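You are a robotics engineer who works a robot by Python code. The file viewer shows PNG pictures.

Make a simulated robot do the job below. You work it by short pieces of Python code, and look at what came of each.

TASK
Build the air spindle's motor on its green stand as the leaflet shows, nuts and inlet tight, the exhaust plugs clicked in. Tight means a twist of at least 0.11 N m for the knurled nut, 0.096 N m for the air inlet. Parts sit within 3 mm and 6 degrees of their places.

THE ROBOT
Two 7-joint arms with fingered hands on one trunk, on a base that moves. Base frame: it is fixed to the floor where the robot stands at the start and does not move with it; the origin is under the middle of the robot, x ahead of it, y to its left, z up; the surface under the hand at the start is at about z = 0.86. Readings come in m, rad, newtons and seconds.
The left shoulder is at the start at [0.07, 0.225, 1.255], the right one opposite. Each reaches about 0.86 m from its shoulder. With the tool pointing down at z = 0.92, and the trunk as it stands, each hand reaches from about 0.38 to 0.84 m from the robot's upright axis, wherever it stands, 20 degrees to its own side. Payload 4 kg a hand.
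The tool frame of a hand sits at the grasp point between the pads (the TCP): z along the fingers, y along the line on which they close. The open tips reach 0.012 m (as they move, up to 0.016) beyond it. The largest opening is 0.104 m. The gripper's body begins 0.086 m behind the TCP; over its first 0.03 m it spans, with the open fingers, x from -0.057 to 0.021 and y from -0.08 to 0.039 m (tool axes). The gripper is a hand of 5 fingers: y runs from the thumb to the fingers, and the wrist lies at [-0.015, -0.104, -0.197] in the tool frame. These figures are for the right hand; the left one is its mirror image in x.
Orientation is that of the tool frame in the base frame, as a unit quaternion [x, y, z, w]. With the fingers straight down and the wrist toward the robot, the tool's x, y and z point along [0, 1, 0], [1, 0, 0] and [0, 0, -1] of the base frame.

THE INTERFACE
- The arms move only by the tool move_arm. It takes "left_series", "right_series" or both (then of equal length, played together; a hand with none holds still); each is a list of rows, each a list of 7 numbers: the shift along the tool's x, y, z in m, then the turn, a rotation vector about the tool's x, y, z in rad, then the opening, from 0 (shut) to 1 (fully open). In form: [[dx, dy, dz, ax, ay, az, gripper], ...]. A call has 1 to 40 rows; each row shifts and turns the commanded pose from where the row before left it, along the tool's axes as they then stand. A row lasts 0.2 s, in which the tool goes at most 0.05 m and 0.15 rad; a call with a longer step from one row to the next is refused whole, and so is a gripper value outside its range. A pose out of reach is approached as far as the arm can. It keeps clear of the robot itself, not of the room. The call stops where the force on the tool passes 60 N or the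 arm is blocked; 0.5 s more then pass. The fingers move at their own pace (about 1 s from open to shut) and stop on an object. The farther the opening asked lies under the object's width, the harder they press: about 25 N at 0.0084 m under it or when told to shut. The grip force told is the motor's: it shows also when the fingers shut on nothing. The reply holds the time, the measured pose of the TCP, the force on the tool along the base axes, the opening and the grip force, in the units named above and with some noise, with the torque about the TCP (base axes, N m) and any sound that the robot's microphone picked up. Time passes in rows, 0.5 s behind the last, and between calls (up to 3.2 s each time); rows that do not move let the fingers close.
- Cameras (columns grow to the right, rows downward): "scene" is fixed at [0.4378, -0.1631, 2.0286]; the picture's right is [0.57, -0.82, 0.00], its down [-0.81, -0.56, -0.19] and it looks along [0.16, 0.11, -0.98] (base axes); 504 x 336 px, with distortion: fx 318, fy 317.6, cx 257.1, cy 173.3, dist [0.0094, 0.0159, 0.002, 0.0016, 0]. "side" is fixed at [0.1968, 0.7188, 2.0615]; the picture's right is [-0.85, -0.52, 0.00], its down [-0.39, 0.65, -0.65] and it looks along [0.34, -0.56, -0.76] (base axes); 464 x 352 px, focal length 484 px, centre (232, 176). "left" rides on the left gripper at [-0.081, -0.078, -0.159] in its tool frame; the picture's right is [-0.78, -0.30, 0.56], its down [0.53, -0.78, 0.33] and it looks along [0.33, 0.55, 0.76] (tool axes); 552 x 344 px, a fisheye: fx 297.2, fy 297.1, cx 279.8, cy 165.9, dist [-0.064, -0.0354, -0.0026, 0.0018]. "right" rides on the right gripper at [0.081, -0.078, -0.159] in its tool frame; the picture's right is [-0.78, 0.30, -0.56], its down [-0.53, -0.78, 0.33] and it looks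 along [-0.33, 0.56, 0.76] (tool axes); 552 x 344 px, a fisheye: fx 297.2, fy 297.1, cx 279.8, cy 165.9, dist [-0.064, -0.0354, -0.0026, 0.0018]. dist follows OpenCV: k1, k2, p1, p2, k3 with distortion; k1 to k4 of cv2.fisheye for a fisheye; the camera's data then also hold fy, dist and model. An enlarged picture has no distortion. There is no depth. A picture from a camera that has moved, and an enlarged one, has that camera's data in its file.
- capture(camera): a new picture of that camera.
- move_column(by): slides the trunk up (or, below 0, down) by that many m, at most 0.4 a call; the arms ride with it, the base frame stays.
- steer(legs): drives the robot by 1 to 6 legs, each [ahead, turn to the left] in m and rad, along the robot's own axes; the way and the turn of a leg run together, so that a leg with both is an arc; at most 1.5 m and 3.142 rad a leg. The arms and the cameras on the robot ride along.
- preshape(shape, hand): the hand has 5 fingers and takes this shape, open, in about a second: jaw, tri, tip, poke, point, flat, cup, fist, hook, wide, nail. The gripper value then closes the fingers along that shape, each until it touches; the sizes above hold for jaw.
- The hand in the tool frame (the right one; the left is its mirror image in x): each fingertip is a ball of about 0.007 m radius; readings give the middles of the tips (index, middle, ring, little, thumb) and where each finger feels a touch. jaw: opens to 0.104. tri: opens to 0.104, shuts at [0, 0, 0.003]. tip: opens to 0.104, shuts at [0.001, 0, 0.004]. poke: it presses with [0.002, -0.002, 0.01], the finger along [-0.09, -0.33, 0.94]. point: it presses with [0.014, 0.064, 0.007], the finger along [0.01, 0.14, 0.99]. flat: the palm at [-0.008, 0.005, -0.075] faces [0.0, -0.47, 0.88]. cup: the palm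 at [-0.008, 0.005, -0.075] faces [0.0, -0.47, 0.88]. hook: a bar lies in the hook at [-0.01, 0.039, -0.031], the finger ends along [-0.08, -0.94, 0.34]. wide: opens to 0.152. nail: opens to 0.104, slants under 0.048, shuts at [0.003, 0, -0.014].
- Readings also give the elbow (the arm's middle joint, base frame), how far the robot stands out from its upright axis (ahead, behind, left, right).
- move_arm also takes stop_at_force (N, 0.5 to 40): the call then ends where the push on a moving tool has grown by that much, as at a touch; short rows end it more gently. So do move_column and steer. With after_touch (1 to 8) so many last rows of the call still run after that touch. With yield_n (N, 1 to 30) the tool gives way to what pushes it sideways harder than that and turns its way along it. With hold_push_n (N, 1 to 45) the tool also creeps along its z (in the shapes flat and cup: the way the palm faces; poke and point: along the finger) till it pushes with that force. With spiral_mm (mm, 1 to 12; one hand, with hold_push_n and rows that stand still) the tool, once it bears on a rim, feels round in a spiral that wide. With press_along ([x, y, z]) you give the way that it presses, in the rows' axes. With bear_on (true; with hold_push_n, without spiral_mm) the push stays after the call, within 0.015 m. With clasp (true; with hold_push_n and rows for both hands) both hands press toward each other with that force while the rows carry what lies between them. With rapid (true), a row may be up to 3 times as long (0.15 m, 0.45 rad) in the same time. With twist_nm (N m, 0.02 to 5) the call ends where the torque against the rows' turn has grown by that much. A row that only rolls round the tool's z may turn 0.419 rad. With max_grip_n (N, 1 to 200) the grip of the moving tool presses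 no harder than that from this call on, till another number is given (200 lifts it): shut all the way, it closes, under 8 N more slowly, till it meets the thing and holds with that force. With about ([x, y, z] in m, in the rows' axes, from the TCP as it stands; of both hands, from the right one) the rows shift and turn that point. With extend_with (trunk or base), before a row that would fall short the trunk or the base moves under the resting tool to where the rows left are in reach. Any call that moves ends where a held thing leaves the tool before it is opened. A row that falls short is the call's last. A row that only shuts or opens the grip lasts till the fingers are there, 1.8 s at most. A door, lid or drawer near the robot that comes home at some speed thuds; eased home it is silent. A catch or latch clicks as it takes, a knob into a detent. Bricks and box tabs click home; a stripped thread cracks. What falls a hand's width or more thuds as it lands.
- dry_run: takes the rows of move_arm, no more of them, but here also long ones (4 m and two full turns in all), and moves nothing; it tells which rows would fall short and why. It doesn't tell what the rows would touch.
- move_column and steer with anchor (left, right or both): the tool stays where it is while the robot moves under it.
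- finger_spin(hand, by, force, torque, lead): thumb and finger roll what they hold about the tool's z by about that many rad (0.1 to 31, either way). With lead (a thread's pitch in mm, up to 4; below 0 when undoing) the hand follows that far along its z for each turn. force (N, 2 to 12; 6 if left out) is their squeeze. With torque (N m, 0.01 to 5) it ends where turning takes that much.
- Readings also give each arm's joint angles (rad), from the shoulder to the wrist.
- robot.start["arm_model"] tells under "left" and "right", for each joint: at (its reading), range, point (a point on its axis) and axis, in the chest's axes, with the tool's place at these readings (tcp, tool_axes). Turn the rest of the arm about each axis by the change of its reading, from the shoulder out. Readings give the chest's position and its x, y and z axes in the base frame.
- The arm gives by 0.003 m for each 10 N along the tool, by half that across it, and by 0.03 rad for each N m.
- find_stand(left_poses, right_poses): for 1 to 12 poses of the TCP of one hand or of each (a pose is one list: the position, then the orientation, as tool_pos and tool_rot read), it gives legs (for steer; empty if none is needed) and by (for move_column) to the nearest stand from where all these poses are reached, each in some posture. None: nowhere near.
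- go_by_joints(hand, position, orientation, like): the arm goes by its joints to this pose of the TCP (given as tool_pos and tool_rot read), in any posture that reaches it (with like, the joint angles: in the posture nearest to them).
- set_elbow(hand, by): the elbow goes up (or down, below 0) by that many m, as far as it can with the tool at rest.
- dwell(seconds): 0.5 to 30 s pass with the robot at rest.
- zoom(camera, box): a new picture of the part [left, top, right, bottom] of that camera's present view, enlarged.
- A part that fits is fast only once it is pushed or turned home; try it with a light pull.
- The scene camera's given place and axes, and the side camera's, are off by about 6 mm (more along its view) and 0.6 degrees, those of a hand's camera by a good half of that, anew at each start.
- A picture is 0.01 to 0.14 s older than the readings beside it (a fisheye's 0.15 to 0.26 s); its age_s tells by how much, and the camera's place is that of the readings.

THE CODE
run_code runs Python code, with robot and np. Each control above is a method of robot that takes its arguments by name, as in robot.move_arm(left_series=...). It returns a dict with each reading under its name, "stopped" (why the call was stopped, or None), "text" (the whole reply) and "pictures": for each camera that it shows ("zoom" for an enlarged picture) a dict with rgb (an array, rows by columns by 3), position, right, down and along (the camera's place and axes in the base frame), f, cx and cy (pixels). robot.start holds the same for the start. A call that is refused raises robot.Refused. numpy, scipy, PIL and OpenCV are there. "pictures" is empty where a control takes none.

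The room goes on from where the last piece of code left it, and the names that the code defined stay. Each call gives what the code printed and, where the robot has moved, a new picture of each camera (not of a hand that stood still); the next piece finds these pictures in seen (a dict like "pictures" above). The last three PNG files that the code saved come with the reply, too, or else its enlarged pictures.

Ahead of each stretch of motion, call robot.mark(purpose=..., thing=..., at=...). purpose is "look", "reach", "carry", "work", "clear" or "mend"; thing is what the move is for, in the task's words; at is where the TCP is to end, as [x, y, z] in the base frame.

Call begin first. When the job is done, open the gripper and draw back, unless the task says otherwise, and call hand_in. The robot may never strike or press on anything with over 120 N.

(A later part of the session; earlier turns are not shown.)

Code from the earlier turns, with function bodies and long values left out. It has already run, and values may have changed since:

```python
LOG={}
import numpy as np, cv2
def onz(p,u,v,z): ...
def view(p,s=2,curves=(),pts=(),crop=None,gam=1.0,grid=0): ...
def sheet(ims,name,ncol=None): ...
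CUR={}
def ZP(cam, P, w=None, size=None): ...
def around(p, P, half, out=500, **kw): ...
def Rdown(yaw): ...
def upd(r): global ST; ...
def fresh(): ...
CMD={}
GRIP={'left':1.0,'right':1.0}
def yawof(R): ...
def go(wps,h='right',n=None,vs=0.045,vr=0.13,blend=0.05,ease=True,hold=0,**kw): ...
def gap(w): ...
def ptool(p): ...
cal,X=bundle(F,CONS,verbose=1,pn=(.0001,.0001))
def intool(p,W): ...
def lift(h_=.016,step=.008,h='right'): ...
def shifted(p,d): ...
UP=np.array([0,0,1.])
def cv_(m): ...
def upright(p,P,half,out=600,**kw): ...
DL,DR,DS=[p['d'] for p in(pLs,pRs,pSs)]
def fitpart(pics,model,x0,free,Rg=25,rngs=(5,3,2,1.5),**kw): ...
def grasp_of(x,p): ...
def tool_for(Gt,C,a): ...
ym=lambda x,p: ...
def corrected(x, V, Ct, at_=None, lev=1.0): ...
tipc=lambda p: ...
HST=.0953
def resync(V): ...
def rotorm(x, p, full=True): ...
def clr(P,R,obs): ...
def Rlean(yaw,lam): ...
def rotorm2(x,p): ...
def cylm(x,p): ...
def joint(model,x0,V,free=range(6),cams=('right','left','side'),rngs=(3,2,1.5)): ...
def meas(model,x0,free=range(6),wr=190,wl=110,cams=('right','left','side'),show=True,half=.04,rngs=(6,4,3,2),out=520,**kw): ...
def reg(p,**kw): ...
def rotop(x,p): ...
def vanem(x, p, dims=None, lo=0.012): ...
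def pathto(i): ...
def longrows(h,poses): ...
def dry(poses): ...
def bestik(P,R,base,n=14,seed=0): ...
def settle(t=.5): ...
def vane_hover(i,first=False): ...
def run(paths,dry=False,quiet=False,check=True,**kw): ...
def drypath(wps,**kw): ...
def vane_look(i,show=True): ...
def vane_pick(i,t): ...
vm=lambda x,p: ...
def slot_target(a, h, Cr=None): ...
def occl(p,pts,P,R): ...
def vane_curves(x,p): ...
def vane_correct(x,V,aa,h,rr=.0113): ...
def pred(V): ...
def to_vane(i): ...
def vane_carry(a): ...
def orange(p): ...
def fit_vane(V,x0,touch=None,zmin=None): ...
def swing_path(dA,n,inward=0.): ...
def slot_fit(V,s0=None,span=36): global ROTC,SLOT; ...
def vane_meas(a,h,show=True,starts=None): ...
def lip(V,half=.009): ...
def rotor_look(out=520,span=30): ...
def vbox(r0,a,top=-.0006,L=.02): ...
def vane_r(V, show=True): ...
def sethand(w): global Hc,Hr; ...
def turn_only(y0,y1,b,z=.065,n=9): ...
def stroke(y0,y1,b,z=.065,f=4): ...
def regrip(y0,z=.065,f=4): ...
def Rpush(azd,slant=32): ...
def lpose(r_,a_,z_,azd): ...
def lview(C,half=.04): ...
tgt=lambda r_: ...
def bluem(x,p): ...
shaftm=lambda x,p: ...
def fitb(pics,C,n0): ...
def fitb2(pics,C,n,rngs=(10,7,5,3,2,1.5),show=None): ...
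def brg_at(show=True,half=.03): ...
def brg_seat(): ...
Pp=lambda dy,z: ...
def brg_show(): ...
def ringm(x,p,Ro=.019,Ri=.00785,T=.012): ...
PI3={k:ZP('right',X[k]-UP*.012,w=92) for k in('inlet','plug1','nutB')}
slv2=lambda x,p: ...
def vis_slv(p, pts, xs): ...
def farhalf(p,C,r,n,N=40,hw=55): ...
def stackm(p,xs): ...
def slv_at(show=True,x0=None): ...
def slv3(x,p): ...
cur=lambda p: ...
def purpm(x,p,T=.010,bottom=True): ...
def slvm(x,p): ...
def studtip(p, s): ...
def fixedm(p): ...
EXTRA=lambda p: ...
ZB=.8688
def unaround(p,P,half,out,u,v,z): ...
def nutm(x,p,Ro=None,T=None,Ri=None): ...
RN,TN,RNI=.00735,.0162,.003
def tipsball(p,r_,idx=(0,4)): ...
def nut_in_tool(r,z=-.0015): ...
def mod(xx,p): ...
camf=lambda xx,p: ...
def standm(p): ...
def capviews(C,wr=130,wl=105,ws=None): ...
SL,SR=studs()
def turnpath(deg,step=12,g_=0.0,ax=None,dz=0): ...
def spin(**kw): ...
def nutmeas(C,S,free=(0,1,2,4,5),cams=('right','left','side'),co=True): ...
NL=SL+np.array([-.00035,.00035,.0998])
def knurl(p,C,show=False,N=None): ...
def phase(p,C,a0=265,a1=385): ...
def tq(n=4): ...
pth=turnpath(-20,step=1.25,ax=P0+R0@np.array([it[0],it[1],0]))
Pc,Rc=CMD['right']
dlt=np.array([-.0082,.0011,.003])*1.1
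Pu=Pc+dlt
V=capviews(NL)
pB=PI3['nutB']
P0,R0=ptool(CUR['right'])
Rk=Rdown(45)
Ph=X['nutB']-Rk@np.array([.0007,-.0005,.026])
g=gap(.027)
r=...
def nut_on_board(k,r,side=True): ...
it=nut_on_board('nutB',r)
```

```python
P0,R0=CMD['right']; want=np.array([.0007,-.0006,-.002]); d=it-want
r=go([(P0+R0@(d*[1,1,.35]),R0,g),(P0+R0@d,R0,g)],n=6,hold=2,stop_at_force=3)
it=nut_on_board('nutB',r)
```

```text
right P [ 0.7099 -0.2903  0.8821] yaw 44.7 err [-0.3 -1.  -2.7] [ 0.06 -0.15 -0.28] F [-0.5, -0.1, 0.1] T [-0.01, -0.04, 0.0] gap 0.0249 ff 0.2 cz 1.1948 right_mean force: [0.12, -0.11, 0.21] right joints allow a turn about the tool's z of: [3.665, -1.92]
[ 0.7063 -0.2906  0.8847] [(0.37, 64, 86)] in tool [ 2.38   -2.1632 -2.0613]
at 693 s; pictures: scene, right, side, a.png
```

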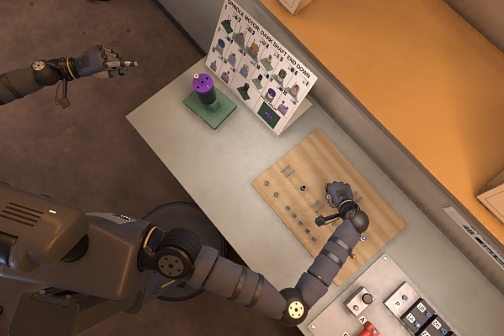

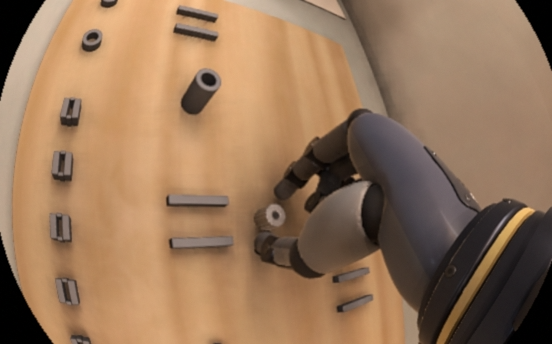

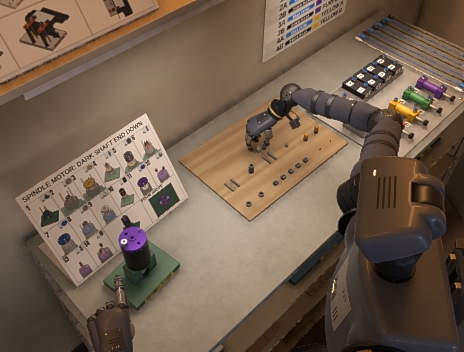

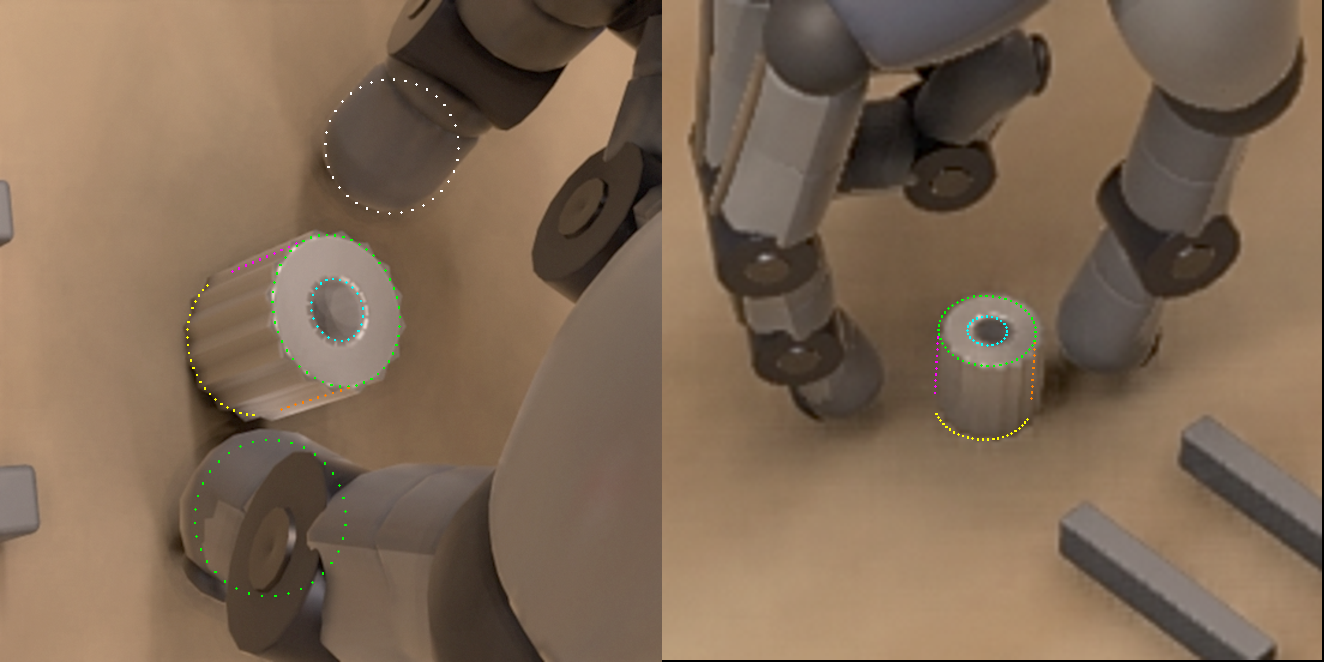

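```python
P0,R0=CMD['right']; P1=P0+R0@np.array([.0012,-.001,0])
r=run({'right':[(P1,R0,g),(P1,R0,g)]},quiet=True)
r=run({'right':[(P1,R0,0.0)]*2},max_grip_n=8)
robot.mark(purpose='carry',thing='knurled nut',at=list(np.round(SR+UP*.101,4)))
r=run({'right':lift(.016)+[(P1+UP*.016,R0,0.0)]*2}); print(r['right_fingertips'])
x1,pn=nut_in_tool(r,z=-.002)
```

```text
right P [ 0.7069 -0.2898  0.8823] yaw 44.7 err [-1.8 -0.7 -2.5] [ 0.06 -0.15 -0.28] F [0.4, -0.4, -0.9] T [0.0, 0.0, -0.04] gap 0.0092 ff 3.8 cz 1.1948 right_mean force: [0.01, -0.13, 0.03] right_touch: [[0.0017, 0.0072, 0.0045], -, -, -, [0.0013, -0.0084, 0.0024]] right joints allow a turn about the tool's z of: [3.665, -2.094]
right P [ 0.7062 -0.2891  0.8996] yaw 44.7 err [-2.5  0.  -1.2] [-0.04 -0.11 -0.28] F [0.3, -0.8, 0.0] T [-0.01, 0.0, -0.01] gap 0.0092 ff 3.3 cz 1.1948 right_mean force: [-0.21, -0.09, -0.38] right_touch: [[0.0021, 0.007, 0.0046], -, -, -, [0.0023, -0.0083, 0.0022]] right joints allow a turn about the tool's z of: [3.665, -2.094]
[[0.0015, 0.012, 0.0039], [-0.0089, -0.0027, -0.0546], [-0.0245, -0.0063, -0.062], [-0.0357, -0.0064, -0.0685], [0.0004, -0.0135, 0.0032]]
[(0.51, 48, 73)] in tool [ 2.0724  0.3007 -2.0031] n [ 0.0072  0.005  -1.    ]
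at 696 s; pictures: scene, right, side, a.png
```

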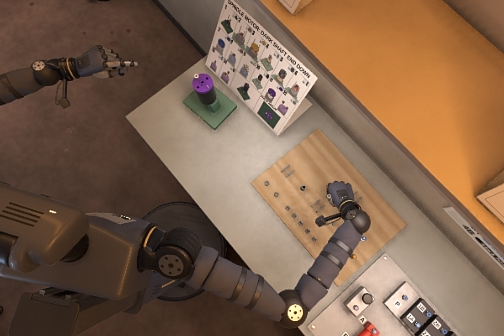

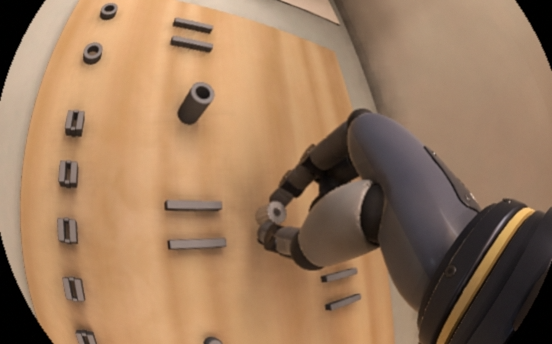

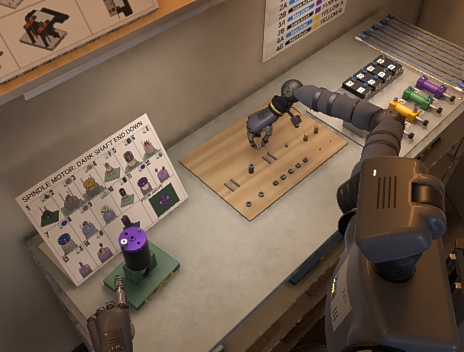

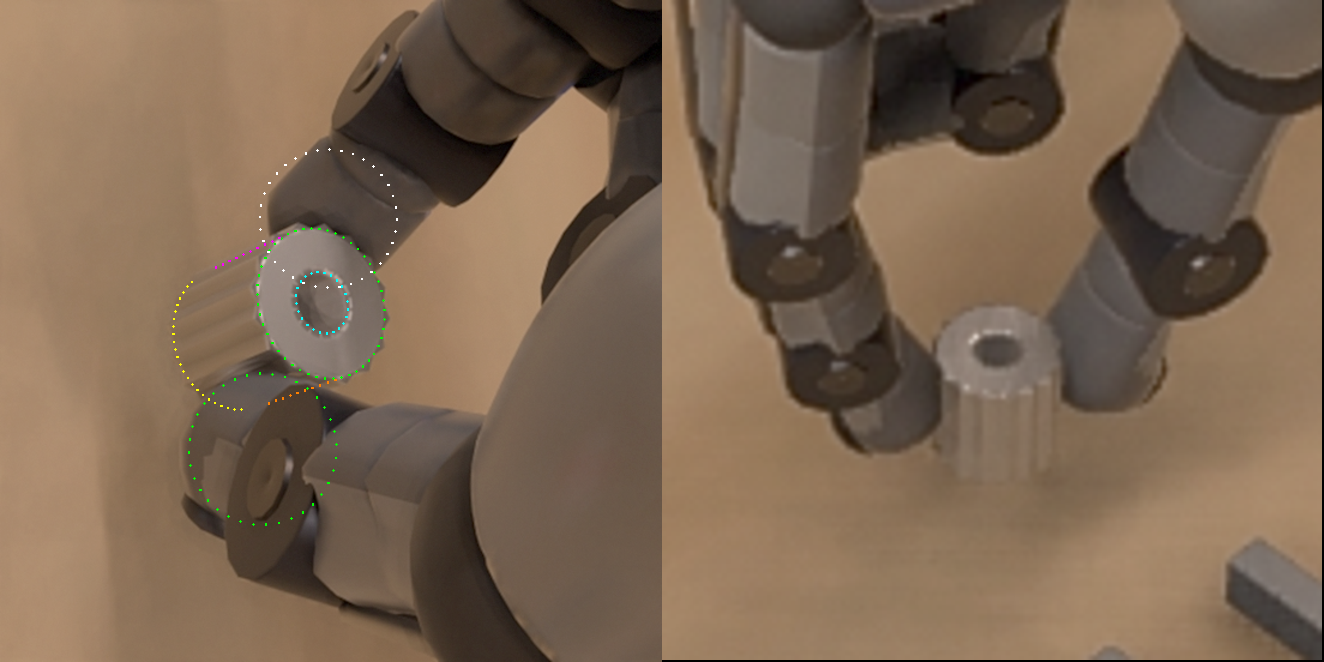

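```python
Gn=np.array([.002,-.0004,-.003])
Rt=Rdown(50); Ct=SR+UP*(HST+TN+.006); Pt=Ct-Rt@Gn
fresh(); CMD['right']=ptool(CUR['right']); P0,R0=CMD['right']
r=go([(P0+UP*.06,R0,0.0),(np.array([.71,-.08,1.06]),Rt,0.0),(np.array([.74,.20,1.112]),Rt,0.0),(Pt+UP*.018,Rt,0.0),(Pt,Rt,0.0)],hold=3,blend=.04,vs=.04)
x,V=nutmeas(Ct,SR)
```

```text
right P [0.7454 0.2563 1.0817] yaw 50.5 err [-2.7 -1.   2.3] [0.15 0.07 0.48] F [-0.7, -0.5, -0.3] T [0.01, 0.0, -0.01] gap 0.0105 ff 3.3 cz 1.1951 right_mean force: [0.17, 0.2, -0.29] right_touch: [[0.0018, 0.0062, 0.0043], -, -, -, [0.0022, -0.0079, 0.0027]] right joints allow a turn about the tool's z of: [2.793, -2.094]
right reg [-0.8 -1.   0. ] [(0.2, 184, 232)]; left reg [-2.4 -0.1  2.3] [(0.38, 219, 246)]; 
[(0.69, 30, 60), (0.37, 67, 84), (0.42, 88, 103)] top [ -3.64   0.15 118.14] bottom [ -3.67   0.12 101.94] tilt [0.1 0.1] in tool [ 3.2 -0.3 -2.9]
at 701 s; pictures: scene, right, side, a.png
```

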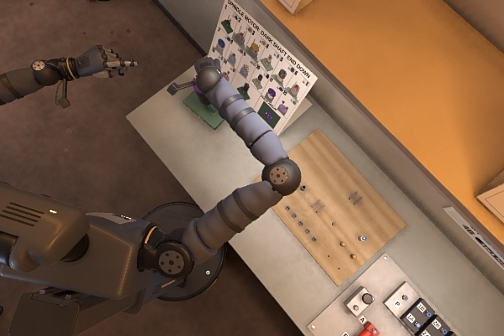

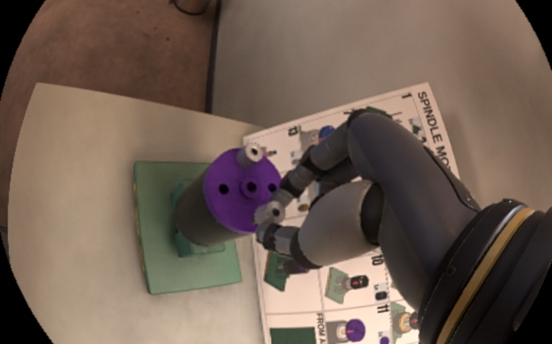

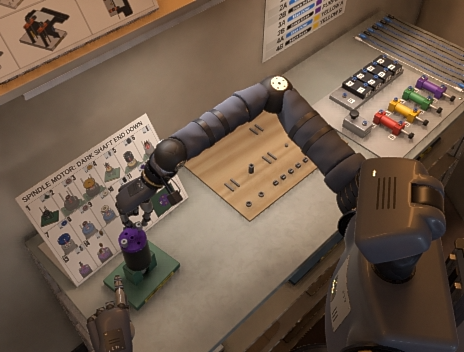

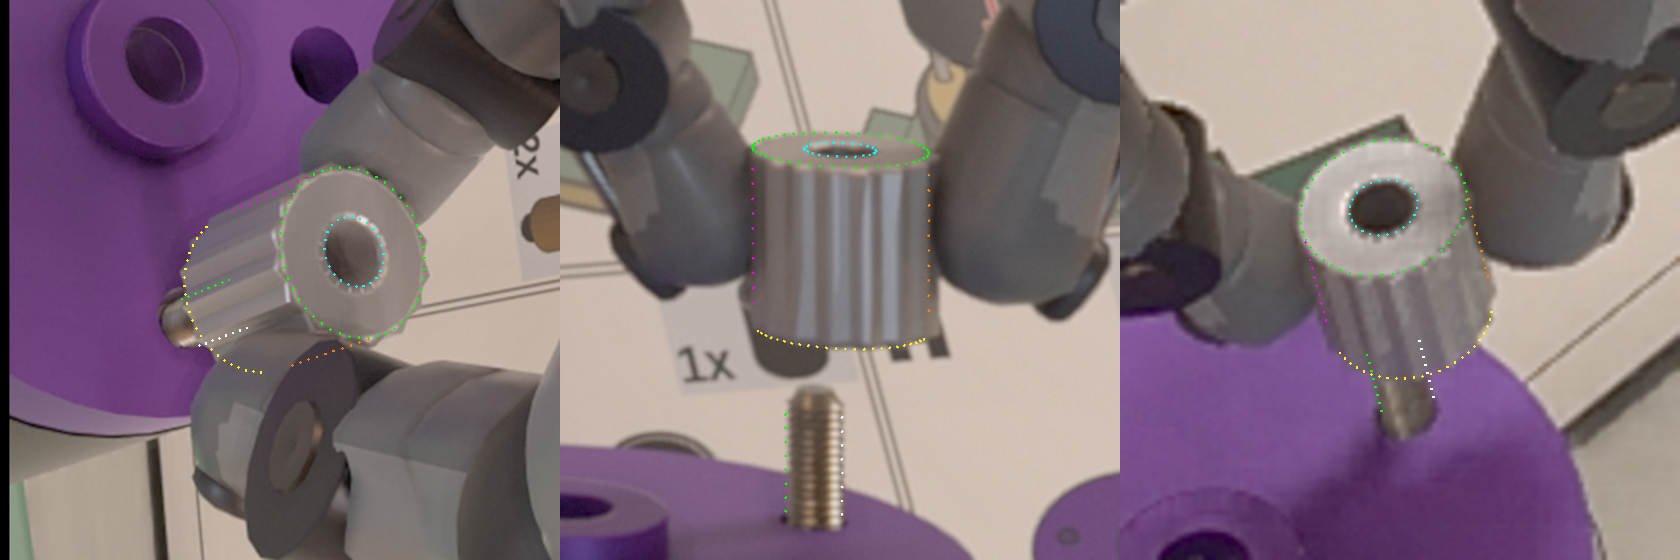

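```python
P0,R0=CMD['right']; P1=P0+np.array([.003,.0002,-.0045])
r=go([(P1,R0,0.0)],n=3,hold=2)
x,V=nutmeas(SR+UP*.1136,SR)
```

```text
right P [0.7478 0.2585 1.0769] yaw 50.5 err [-3.3  1.   2. ] [0.15 0.07 0.48] F [-0.6, -0.7, 0.6] T [-0.02, -0.03, -0.02] gap 0.0107 ff 3.9 cz 1.1951 right_mean force: [-0.08, 0.03, -0.33] right_touch: [[0.0023, 0.0063, 0.0042], -, -, -, [0.0018, -0.008, 0.0029]] right joints allow a turn about the tool's z of: [2.793, -2.094]
right reg [-1.1 -0.2  0.8] [(0.22, 176, 228)]; left reg [-2.2  0.3  2. ] [(0.35, 219, 245)]; 
[(0.61, 37, 64), (0.32, 67, 84), (0.2, 92, 102)] top [ -1.91   0.86 114.41] bottom [-2.28  0.34 98.22] tilt [1.3 1.9] in tool [ 3.  -0.4 -3.6]
at 702 s; pictures: scene, right, side, a.png
```

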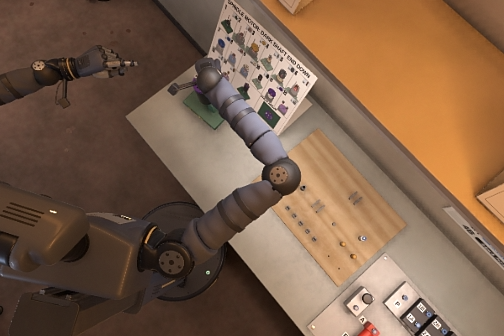

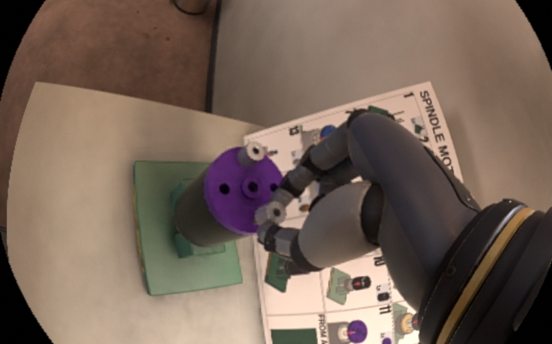

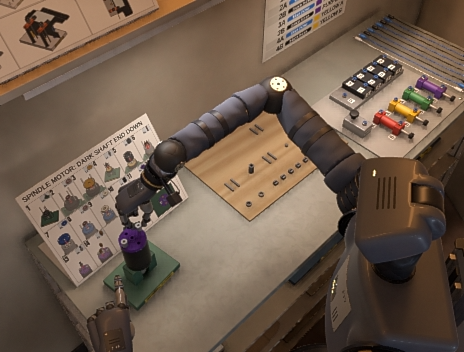

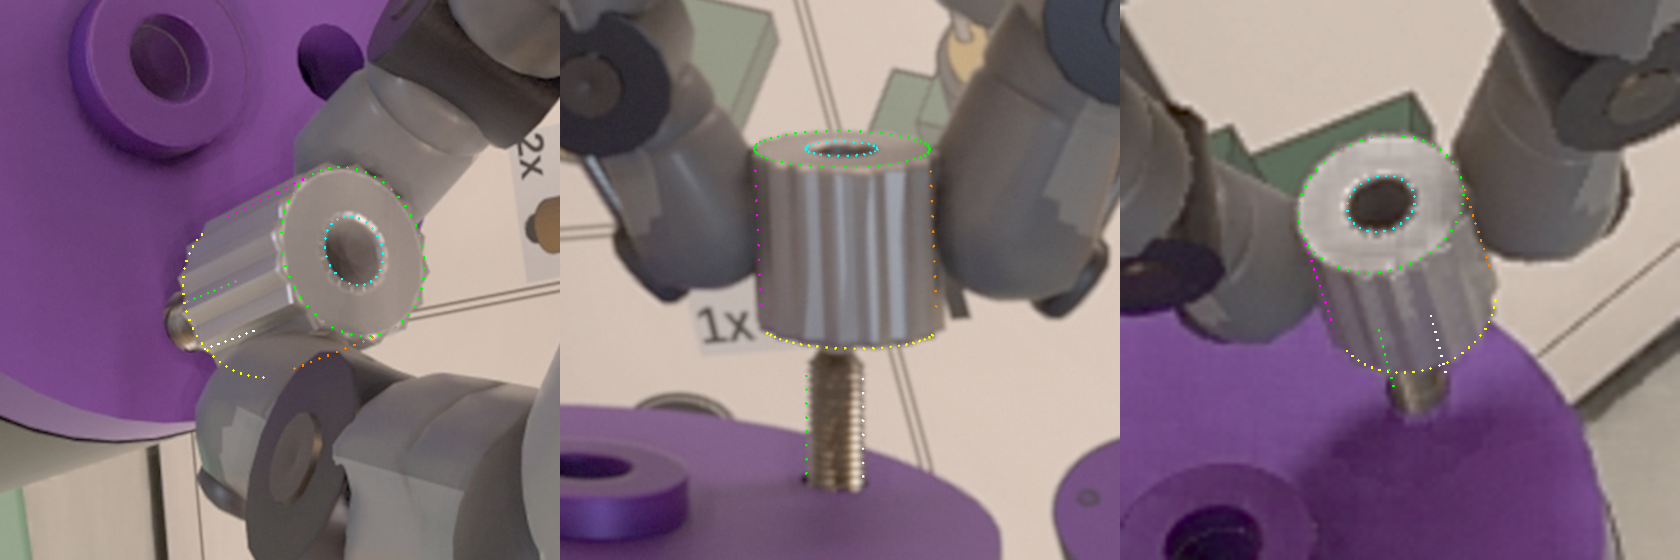

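```python
P0,R0=CMD['right']; P1=P0+np.array([.0017,-.0001,-.0012])
r=go([(P1,R0,0.0)],n=2,hold=2)
x,V=nutmeas(SR+UP*.113,SR)
```

```text
right P [0.7493 0.2583 1.0756] yaw 50.5 err [-3.5  0.9  1.9] [0.15 0.07 0.48] F [0.3, -0.3, 0.0] T [-0.02, 0.03, 0.03] gap 0.0108 ff 3.5 cz 1.1951 right_mean force: [-0.02, -0.07, -0.48] right_touch: [[0.0022, 0.0067, 0.0044], -, -, -, [0.0015, -0.0087, 0.0028]] right joints allow a turn about the tool's z of: [2.793, -1.92]
right reg [ 0.1 -0.1  0.3] [(0.21, 186, 229)]; left reg [-2.2  0.6  2. ] [(0.39, 220, 251)]; 
[(0.48, 52, 70), (0.32, 68, 82), (0.16, 95, 103)] top [  0.31   1.03 112.91] bottom [-0.04  0.62 96.72] tilt [1.2 1.5] in tool [ 3.  -0.4 -3.5]
at 703 s; pictures: scene, side, a.png
```

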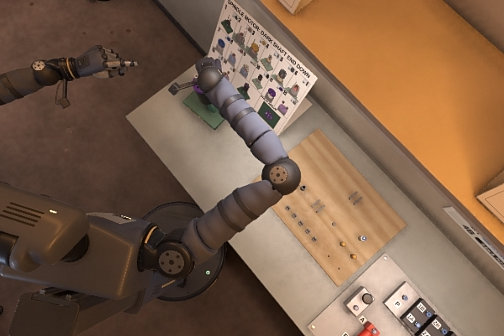

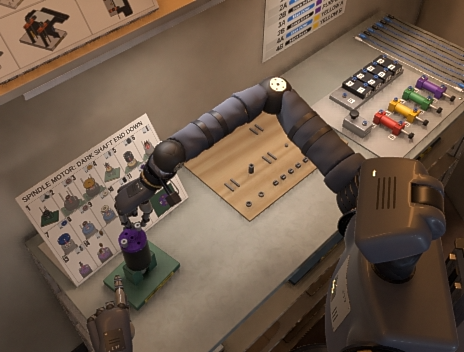

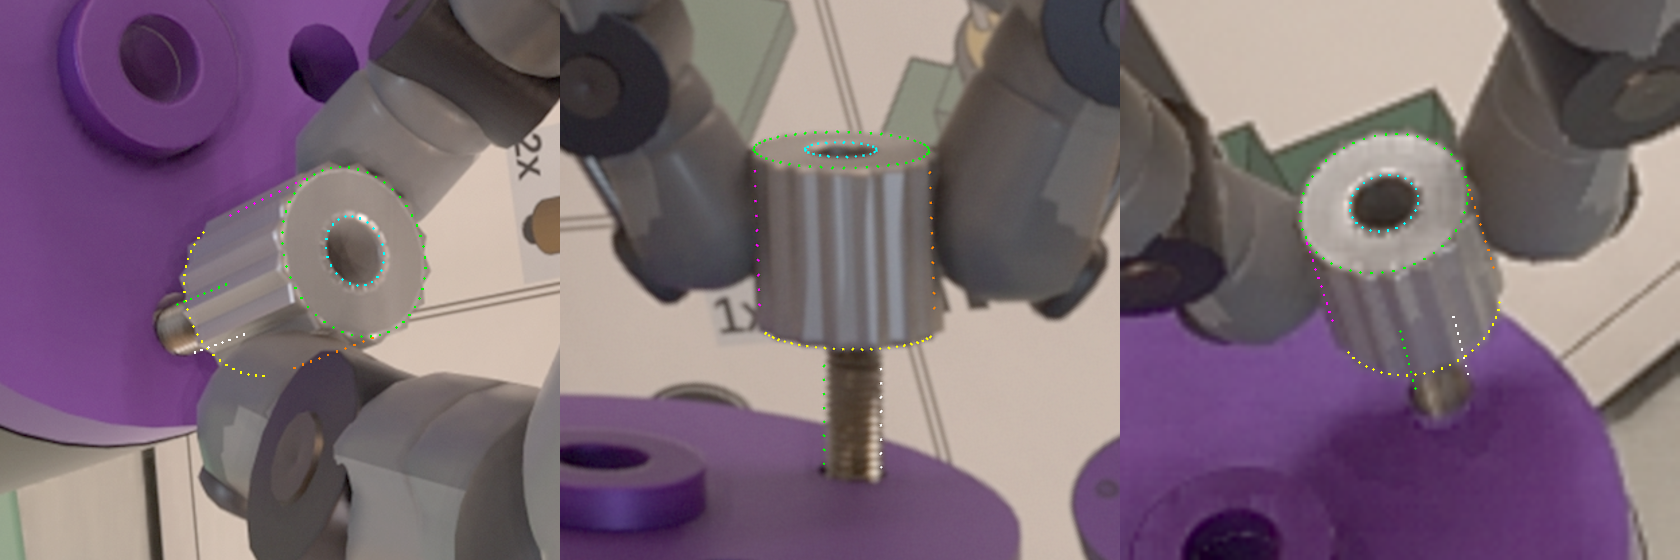

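```python
P0,R0=CMD['right']; P1=P0+np.array([-.0001,-.0003,0])
ds=[.001,.002,.003,.0045,.006,.0075,.0085,.0095,.0103,.011]
r=run({'right':[(P1-UP*d,R0,0.0) for d in ds]+[(P1-UP*ds[-1],R0,0.0)]},stop_at_force=2.5)
x,V=nutmeas(SR+UP*.103,SR,co=False)
```

```text
right P [0.7491 0.2581 1.0649] yaw 50.5 err [0. 0. 0.] [0.15 0.07 0.48] F [0.6, -2.2, 0.4] T [0.02, -0.04, 0.02] gap 0.0106 ff 7.6 cz 1.1935 right_touch: [[0.0016, 0.0077, 0.004], -, -, -, [0.002, -0.0081, 0.0029]] right joints allow a turn about the tool's z of: [2.793, -2.094] stopped in row 11 (right hand): the force on the tool changed by as much as was asked; the commanded pose now lies on the row's line, as far along as the tool got
right reg [-0.5  0.6 -0.4] [(0.23, 162, 212)]; left reg [-2.1  0.4  2. ] [(0.38, 216, 242)]; 
[(0.42, 48, 66), (0.34, 57, 67), (0.23, 95, 105)] top [ -0.07   0.16 102.86] bottom [-0.18  0.18 86.66] tilt [ 0.4 -0.1] in tool [ 3.4 -0.8 -3.9]
at 706 s; pictures: scene, right, side, a.png
```

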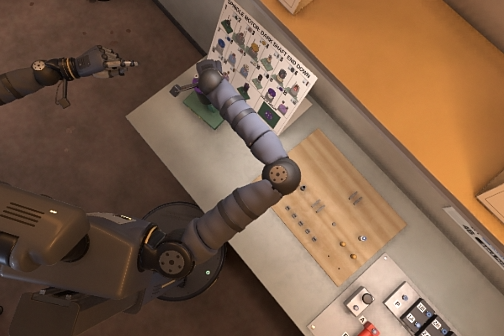

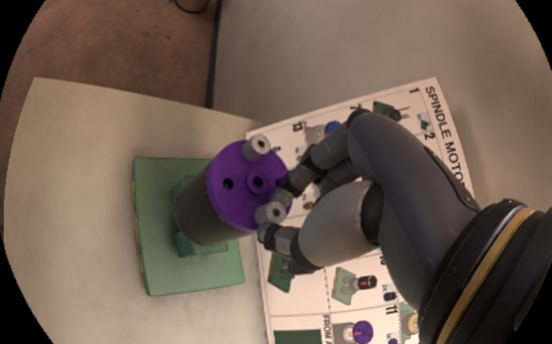

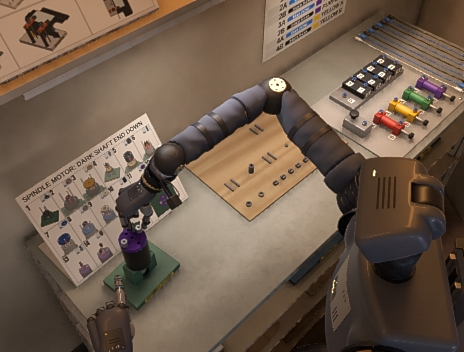

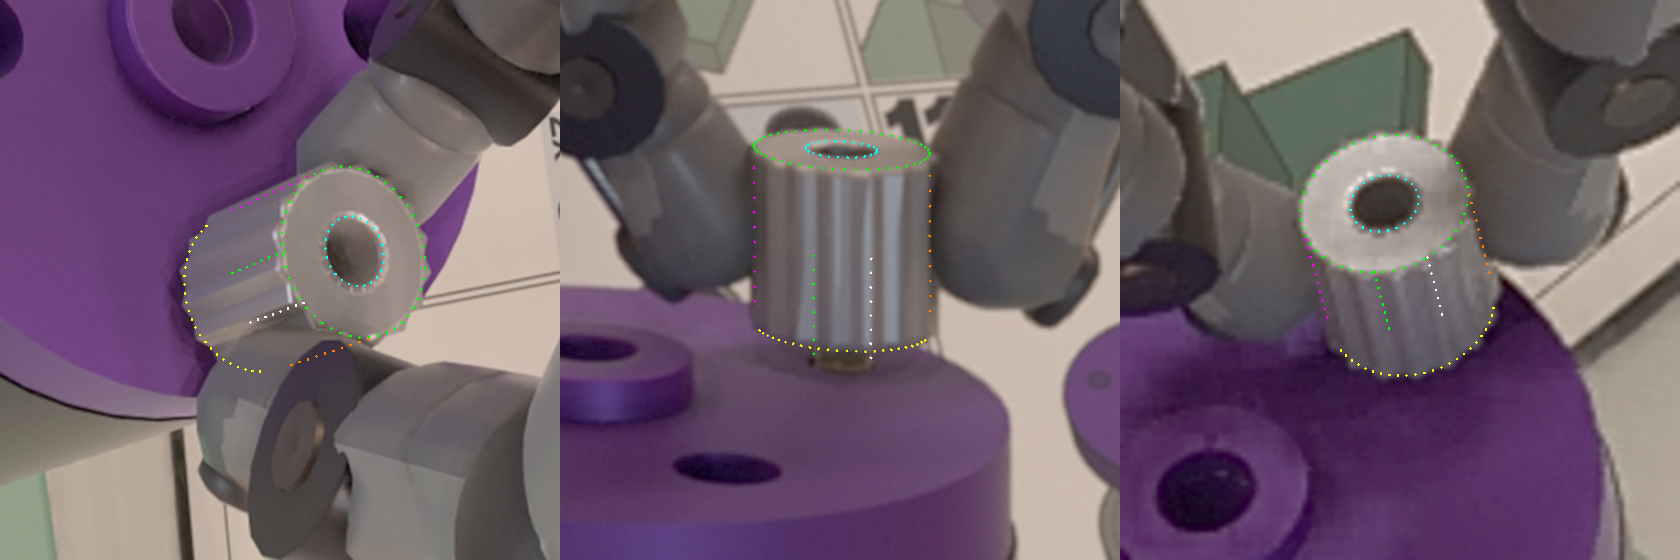

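```python
robot.mark(purpose='work',thing='knurled nut',at=list(np.round(SR+UP*.098,4)))
NR=SR+np.array([-.0002,.0002,.0998])
P0,R0=CMD['right']
pth=turnpath(-50,step=8.5,ax=P0+R0@np.array([.0032,-.0008,0])); pth=[(P0,R0,0.0)]+pth
r=run({'right':pth},hold_push_n=2.5)
x,V=nutmeas(SR+UP*.1028,SR,free=(0,1,2),co=False)
```

```text
right P [0.7478 0.2543 1.0641] yaw 0.6 err [0. 0. 0.] [0. 0. 0.] F [0.8, -2.5, 1.9] T [0.0, -0.01, 0.02] gap 0.0113 ff 8.1 cz 1.1935 right_touch: [[0.0014, 0.0067, 0.0047], -, -, -, [0.0021, -0.0088, 0.0036]] right joints allow a turn about the tool's z of: [1.92, -2.967]
right reg [-3.2 -0.8  0.7] [(0.2, 158, 186)]; left reg [-1.8  0.   1.8] [(0.37, 208, 233)]; 
[(0.43, 27, 39), (0.44, 36, 49), (0.56, 11, 17)] top [ -0.91   0.25 103.1 ] bottom [-0.91  0.25 86.9 ] tilt [0. 0.] in tool [ 3.3  0.2 -5. ]
at 708 s; pictures: scene, right, side, a.png
```

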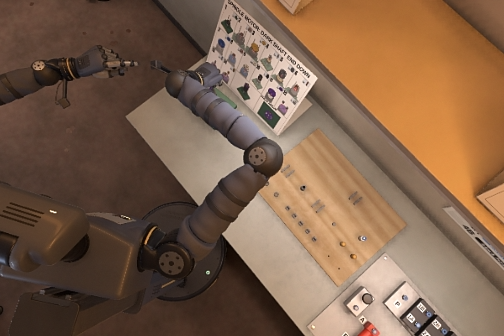

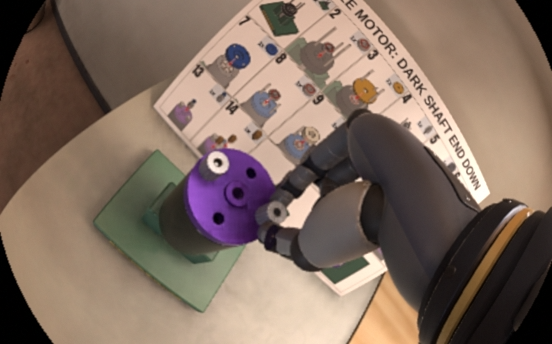

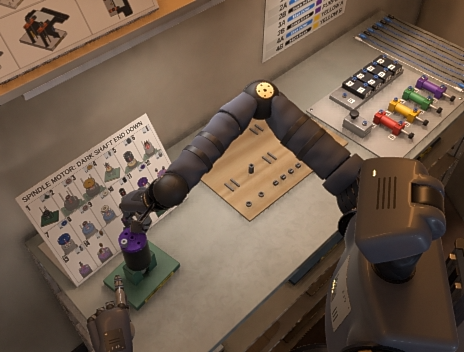

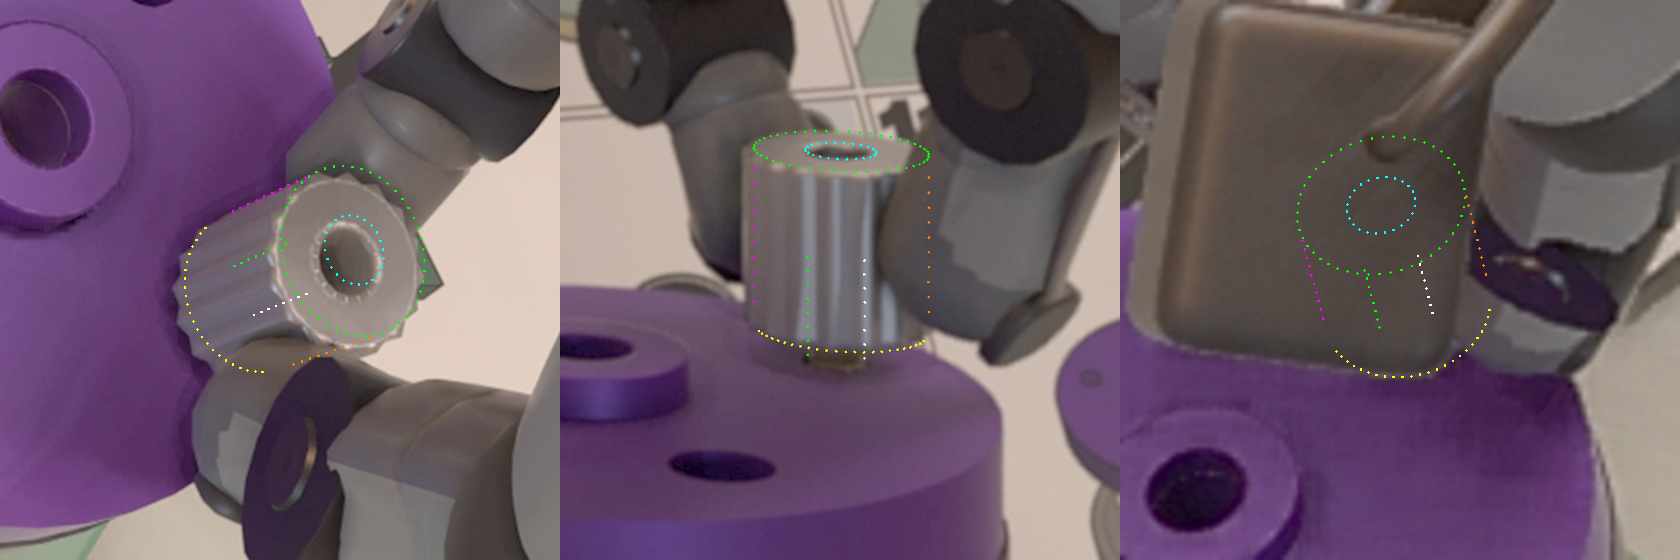

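```python
P0,R0=CMD['right']; g=gap(.020); P1=P0+R0@np.array([.0018,0,0])+UP*.001
r=run({'right':[(P0,R0,g),(P1,R0,g),(P1,R0,g),(P1,R0,g)]}); print(r['right_fingertips'])
def nut_rel(r,C):
    # nut against the finger tips, from the hand camera alone (height from the cap's registration)
    V=capviews(C); p=V['right']; x1,q=fitpart([p],nutm,np.r_[C,0,0,0],(0,1)); it=intool(p,x1[:3]); print(q,'off',np.round((x1[:3]-C)*1e3,2),'in tool',np.round(it*1e3,2),'phase',phase(p,x1[:3]),'yaw %.1f'%yawof(ptool(p)[1]))
    sheet([around(p,C-UP*.005,.025,620,gam=.6,curves=cv_(nutm(x1,p)+tipsball(p,r))),upright(V['left'],C-UP*.005,.025,620,gam=.6,curves=cv_(nutm(np.r_[C,0,0,0],V['left'])))],'a.png'); return it,V
it,V=nut_rel(r,NR+UP*.003)
```

```text
right P [0.7481 0.2573 1.0634] yaw 0.6 err [ 0.3  1.2 -1.7] [-0.33  0.32 -0.  ] F [0.2, -1.5, 0.9] T [0.01, -0.02, -0.02] gap 0.0187 ff 0.1 cz 1.1935 right_mean force: [-0.19, 0.38, -0.07] right joints allow a turn about the tool's z of: [1.92, -2.967]
[[-0.0004, 0.0172, 0.004], [-0.0091, -0.0058, -0.0494], [-0.0255, -0.0074, -0.0569], [-0.0362, -0.008, -0.0615], [0.0012, -0.0184, 0.0035]]
right reg [-1.6 -0.6 -0.2] [(0.2, 199, 232)]; left reg [-2.2  0.1  2.1] [(0.36, 203, 235)]; 
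[(0.32, 61, 77)] off [ 0.05 -0.13  0.  ] in tool [ 1.03 -0.78 -4.83] phase (np.float64(8.5), np.float64(0.37)) yaw 0.7
at 709 s; pictures: scene, right, side, a.png
```

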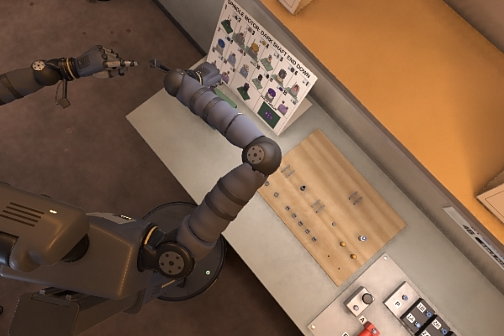

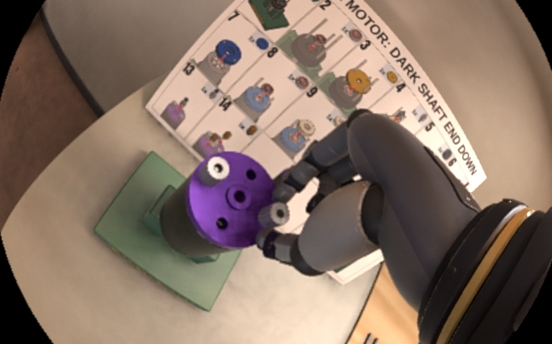

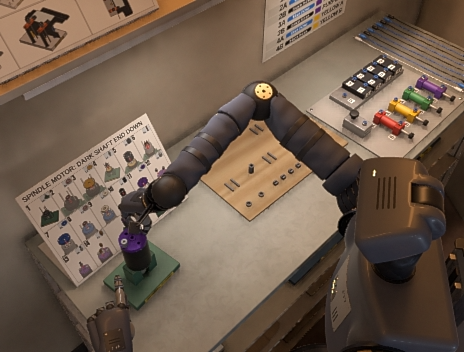

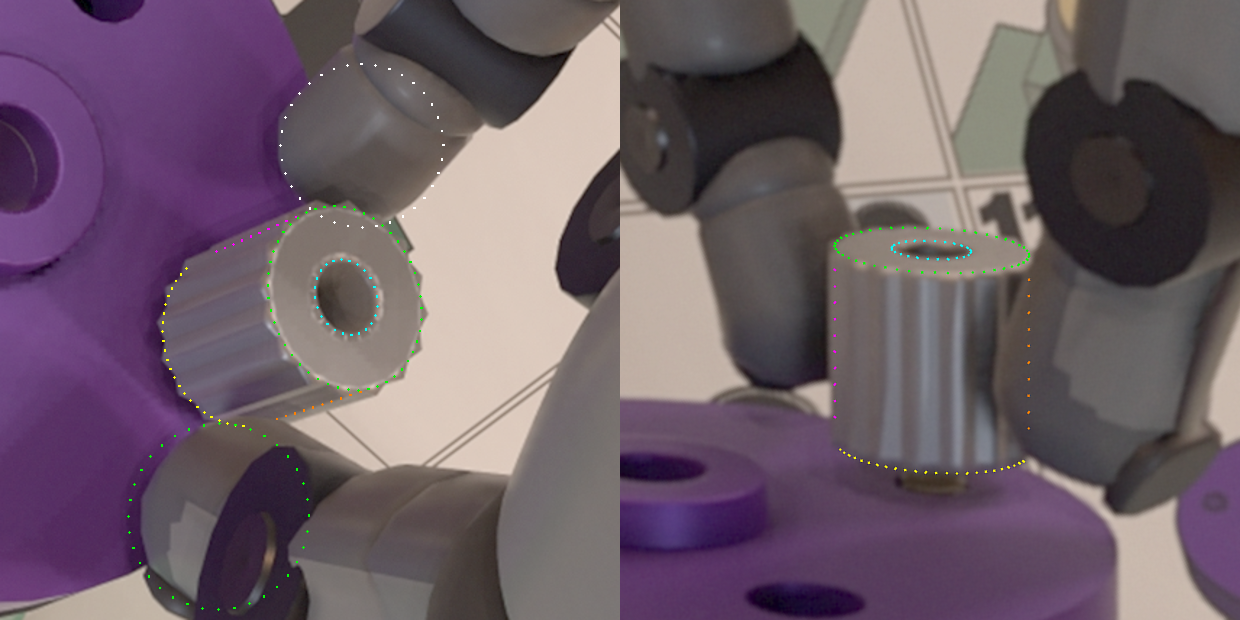

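```python
r=spin(by=7.5,force=6,torque=0.13,lead=0.02)
x,V=nutmeas(NR+UP*.0019,SR,free=(2,),co=False,cams=('right','left'))
```

```text
dt 22.5 None
right_tool_pos: [0.7482, 0.2573, 1.0636]
right_tool_rot: [0.703, 0.711, 0.001, 0.001]
right_force: [0.7, 0.9, -0.2]
right_mean force: [0.02, -1.0, 0.03]
right_torque: [0.0, -0.01, 0.01]
right_finger_gap: 0.0145
right_finger_force: 0.1
right_fingertips: [[0.0052, 0.0154, 0.005], [-0.0083, -0.0035, -0.0493], [-0.025, -0.0066, -0.0575], [-0.0375, -0.0072, -0.0639], [-0.005, -0.0166, 0.0032]]
fingers rolled: 7.487
strokes: 10
right reg [-1.5 -0.4 -0.4] [(0.2, 194, 226)]; left reg [-2.1  0.3  2. ] [(0.36, 201, 230)]; 
[(0.61, 51, 82), (0.39, 37, 42)] top [ -0.2    0.2  101.64] bottom [-0.2   0.2  85.44] tilt [0. 0.] in tool [ 1.  -1.  -3.7]
at 732 s; pictures: scene, right, side, a.png
```

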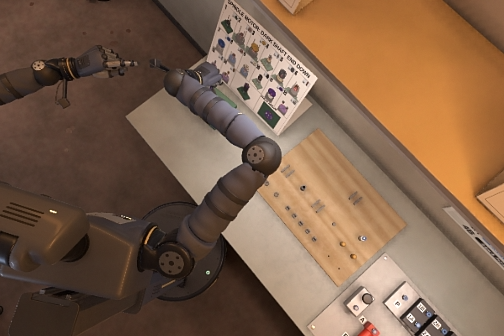

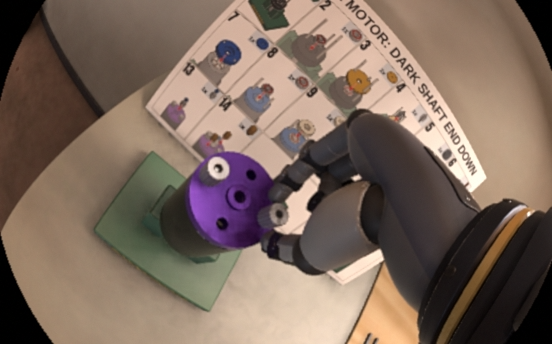

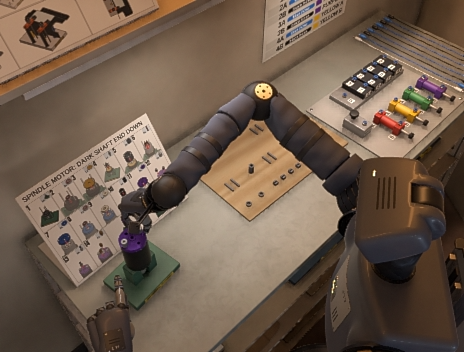

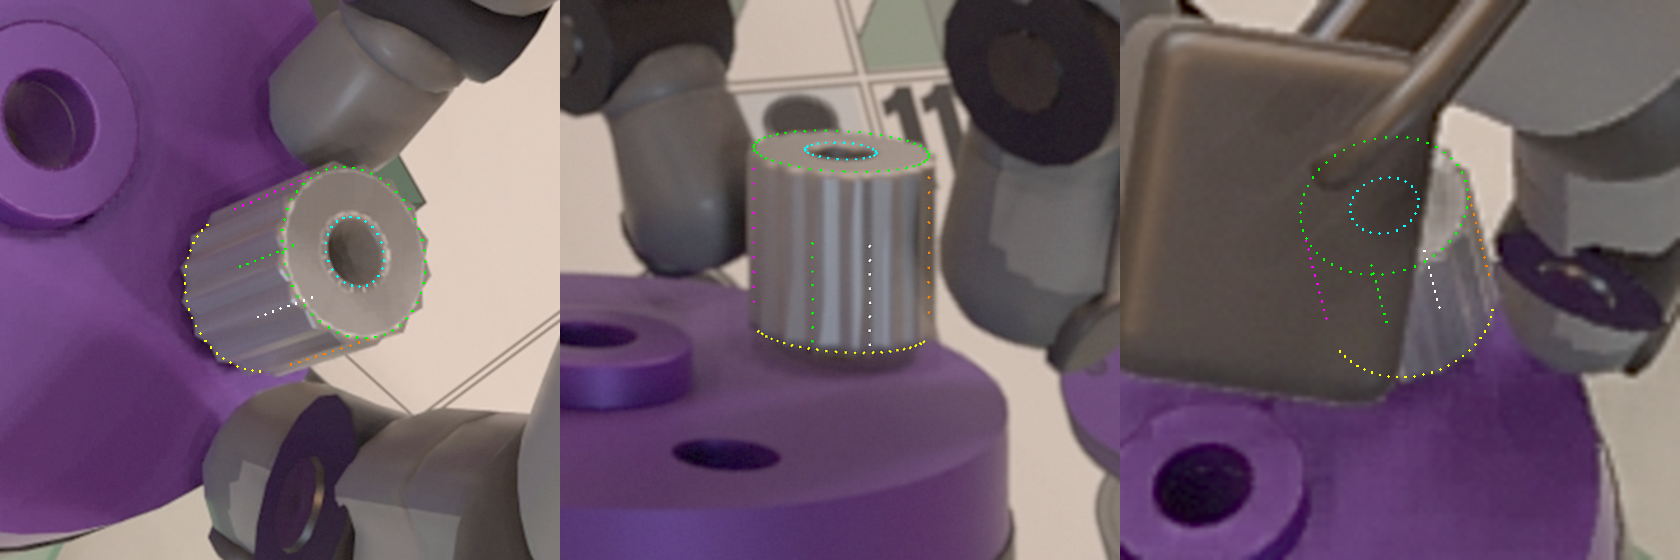

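```python
r=spin(by=17,force=6,torque=0.13,lead=0.1)
x,V=nutmeas(NR,SR,free=(2,),co=False,cams=('right','left')); print(phase(V['right'],NR),yawof(ptool(V['right'])[1]))
```

```text
dt 64.0 it turns too hard, or the strokes slip, at about 0.07 N m
right_tool_pos: [0.76, 0.2114, 1.0363]
right_tool_rot: [0.999, -0.03, -0.011, -0.002]
right_force: [-0.3, 0.3, 0.4]
right_mean force: [-0.34, 0.1, 0.02]
right_torque: [-0.03, -0.01, -0.01]
right_finger_gap: 0.0244
right_finger_force: 0.0
right_fingertips: [[0.0006, 0.0188, 0.004], [-0.007, -0.0024, -0.0468], [-0.0247, -0.0068, -0.0549], [-0.0363, -0.0082, -0.0622], [0.0007, -0.0205, 0.0036]]
fingers rolled: 14.067
strokes: 18
stopped: it turns too hard, or the strokes slip, at about 0.07 N m
right reg [-2.1  0.6  0.5] [(0.24, 144, 189)]; left reg [-2.5  0.4  2.1] [(0.41, 185, 215)]; 
[(0.57, 31, 41), (0.31, 45, 52)] top [-0.2   0.2  99.58] bottom [-0.2   0.2  83.38] tilt [0. 0.] in tool [-17.7 -45.3 -29.6]
(np.float64(0.9), np.float64(0.21)) -93.37558059731707
at 796 s; pictures: scene, right, side, a.png
```

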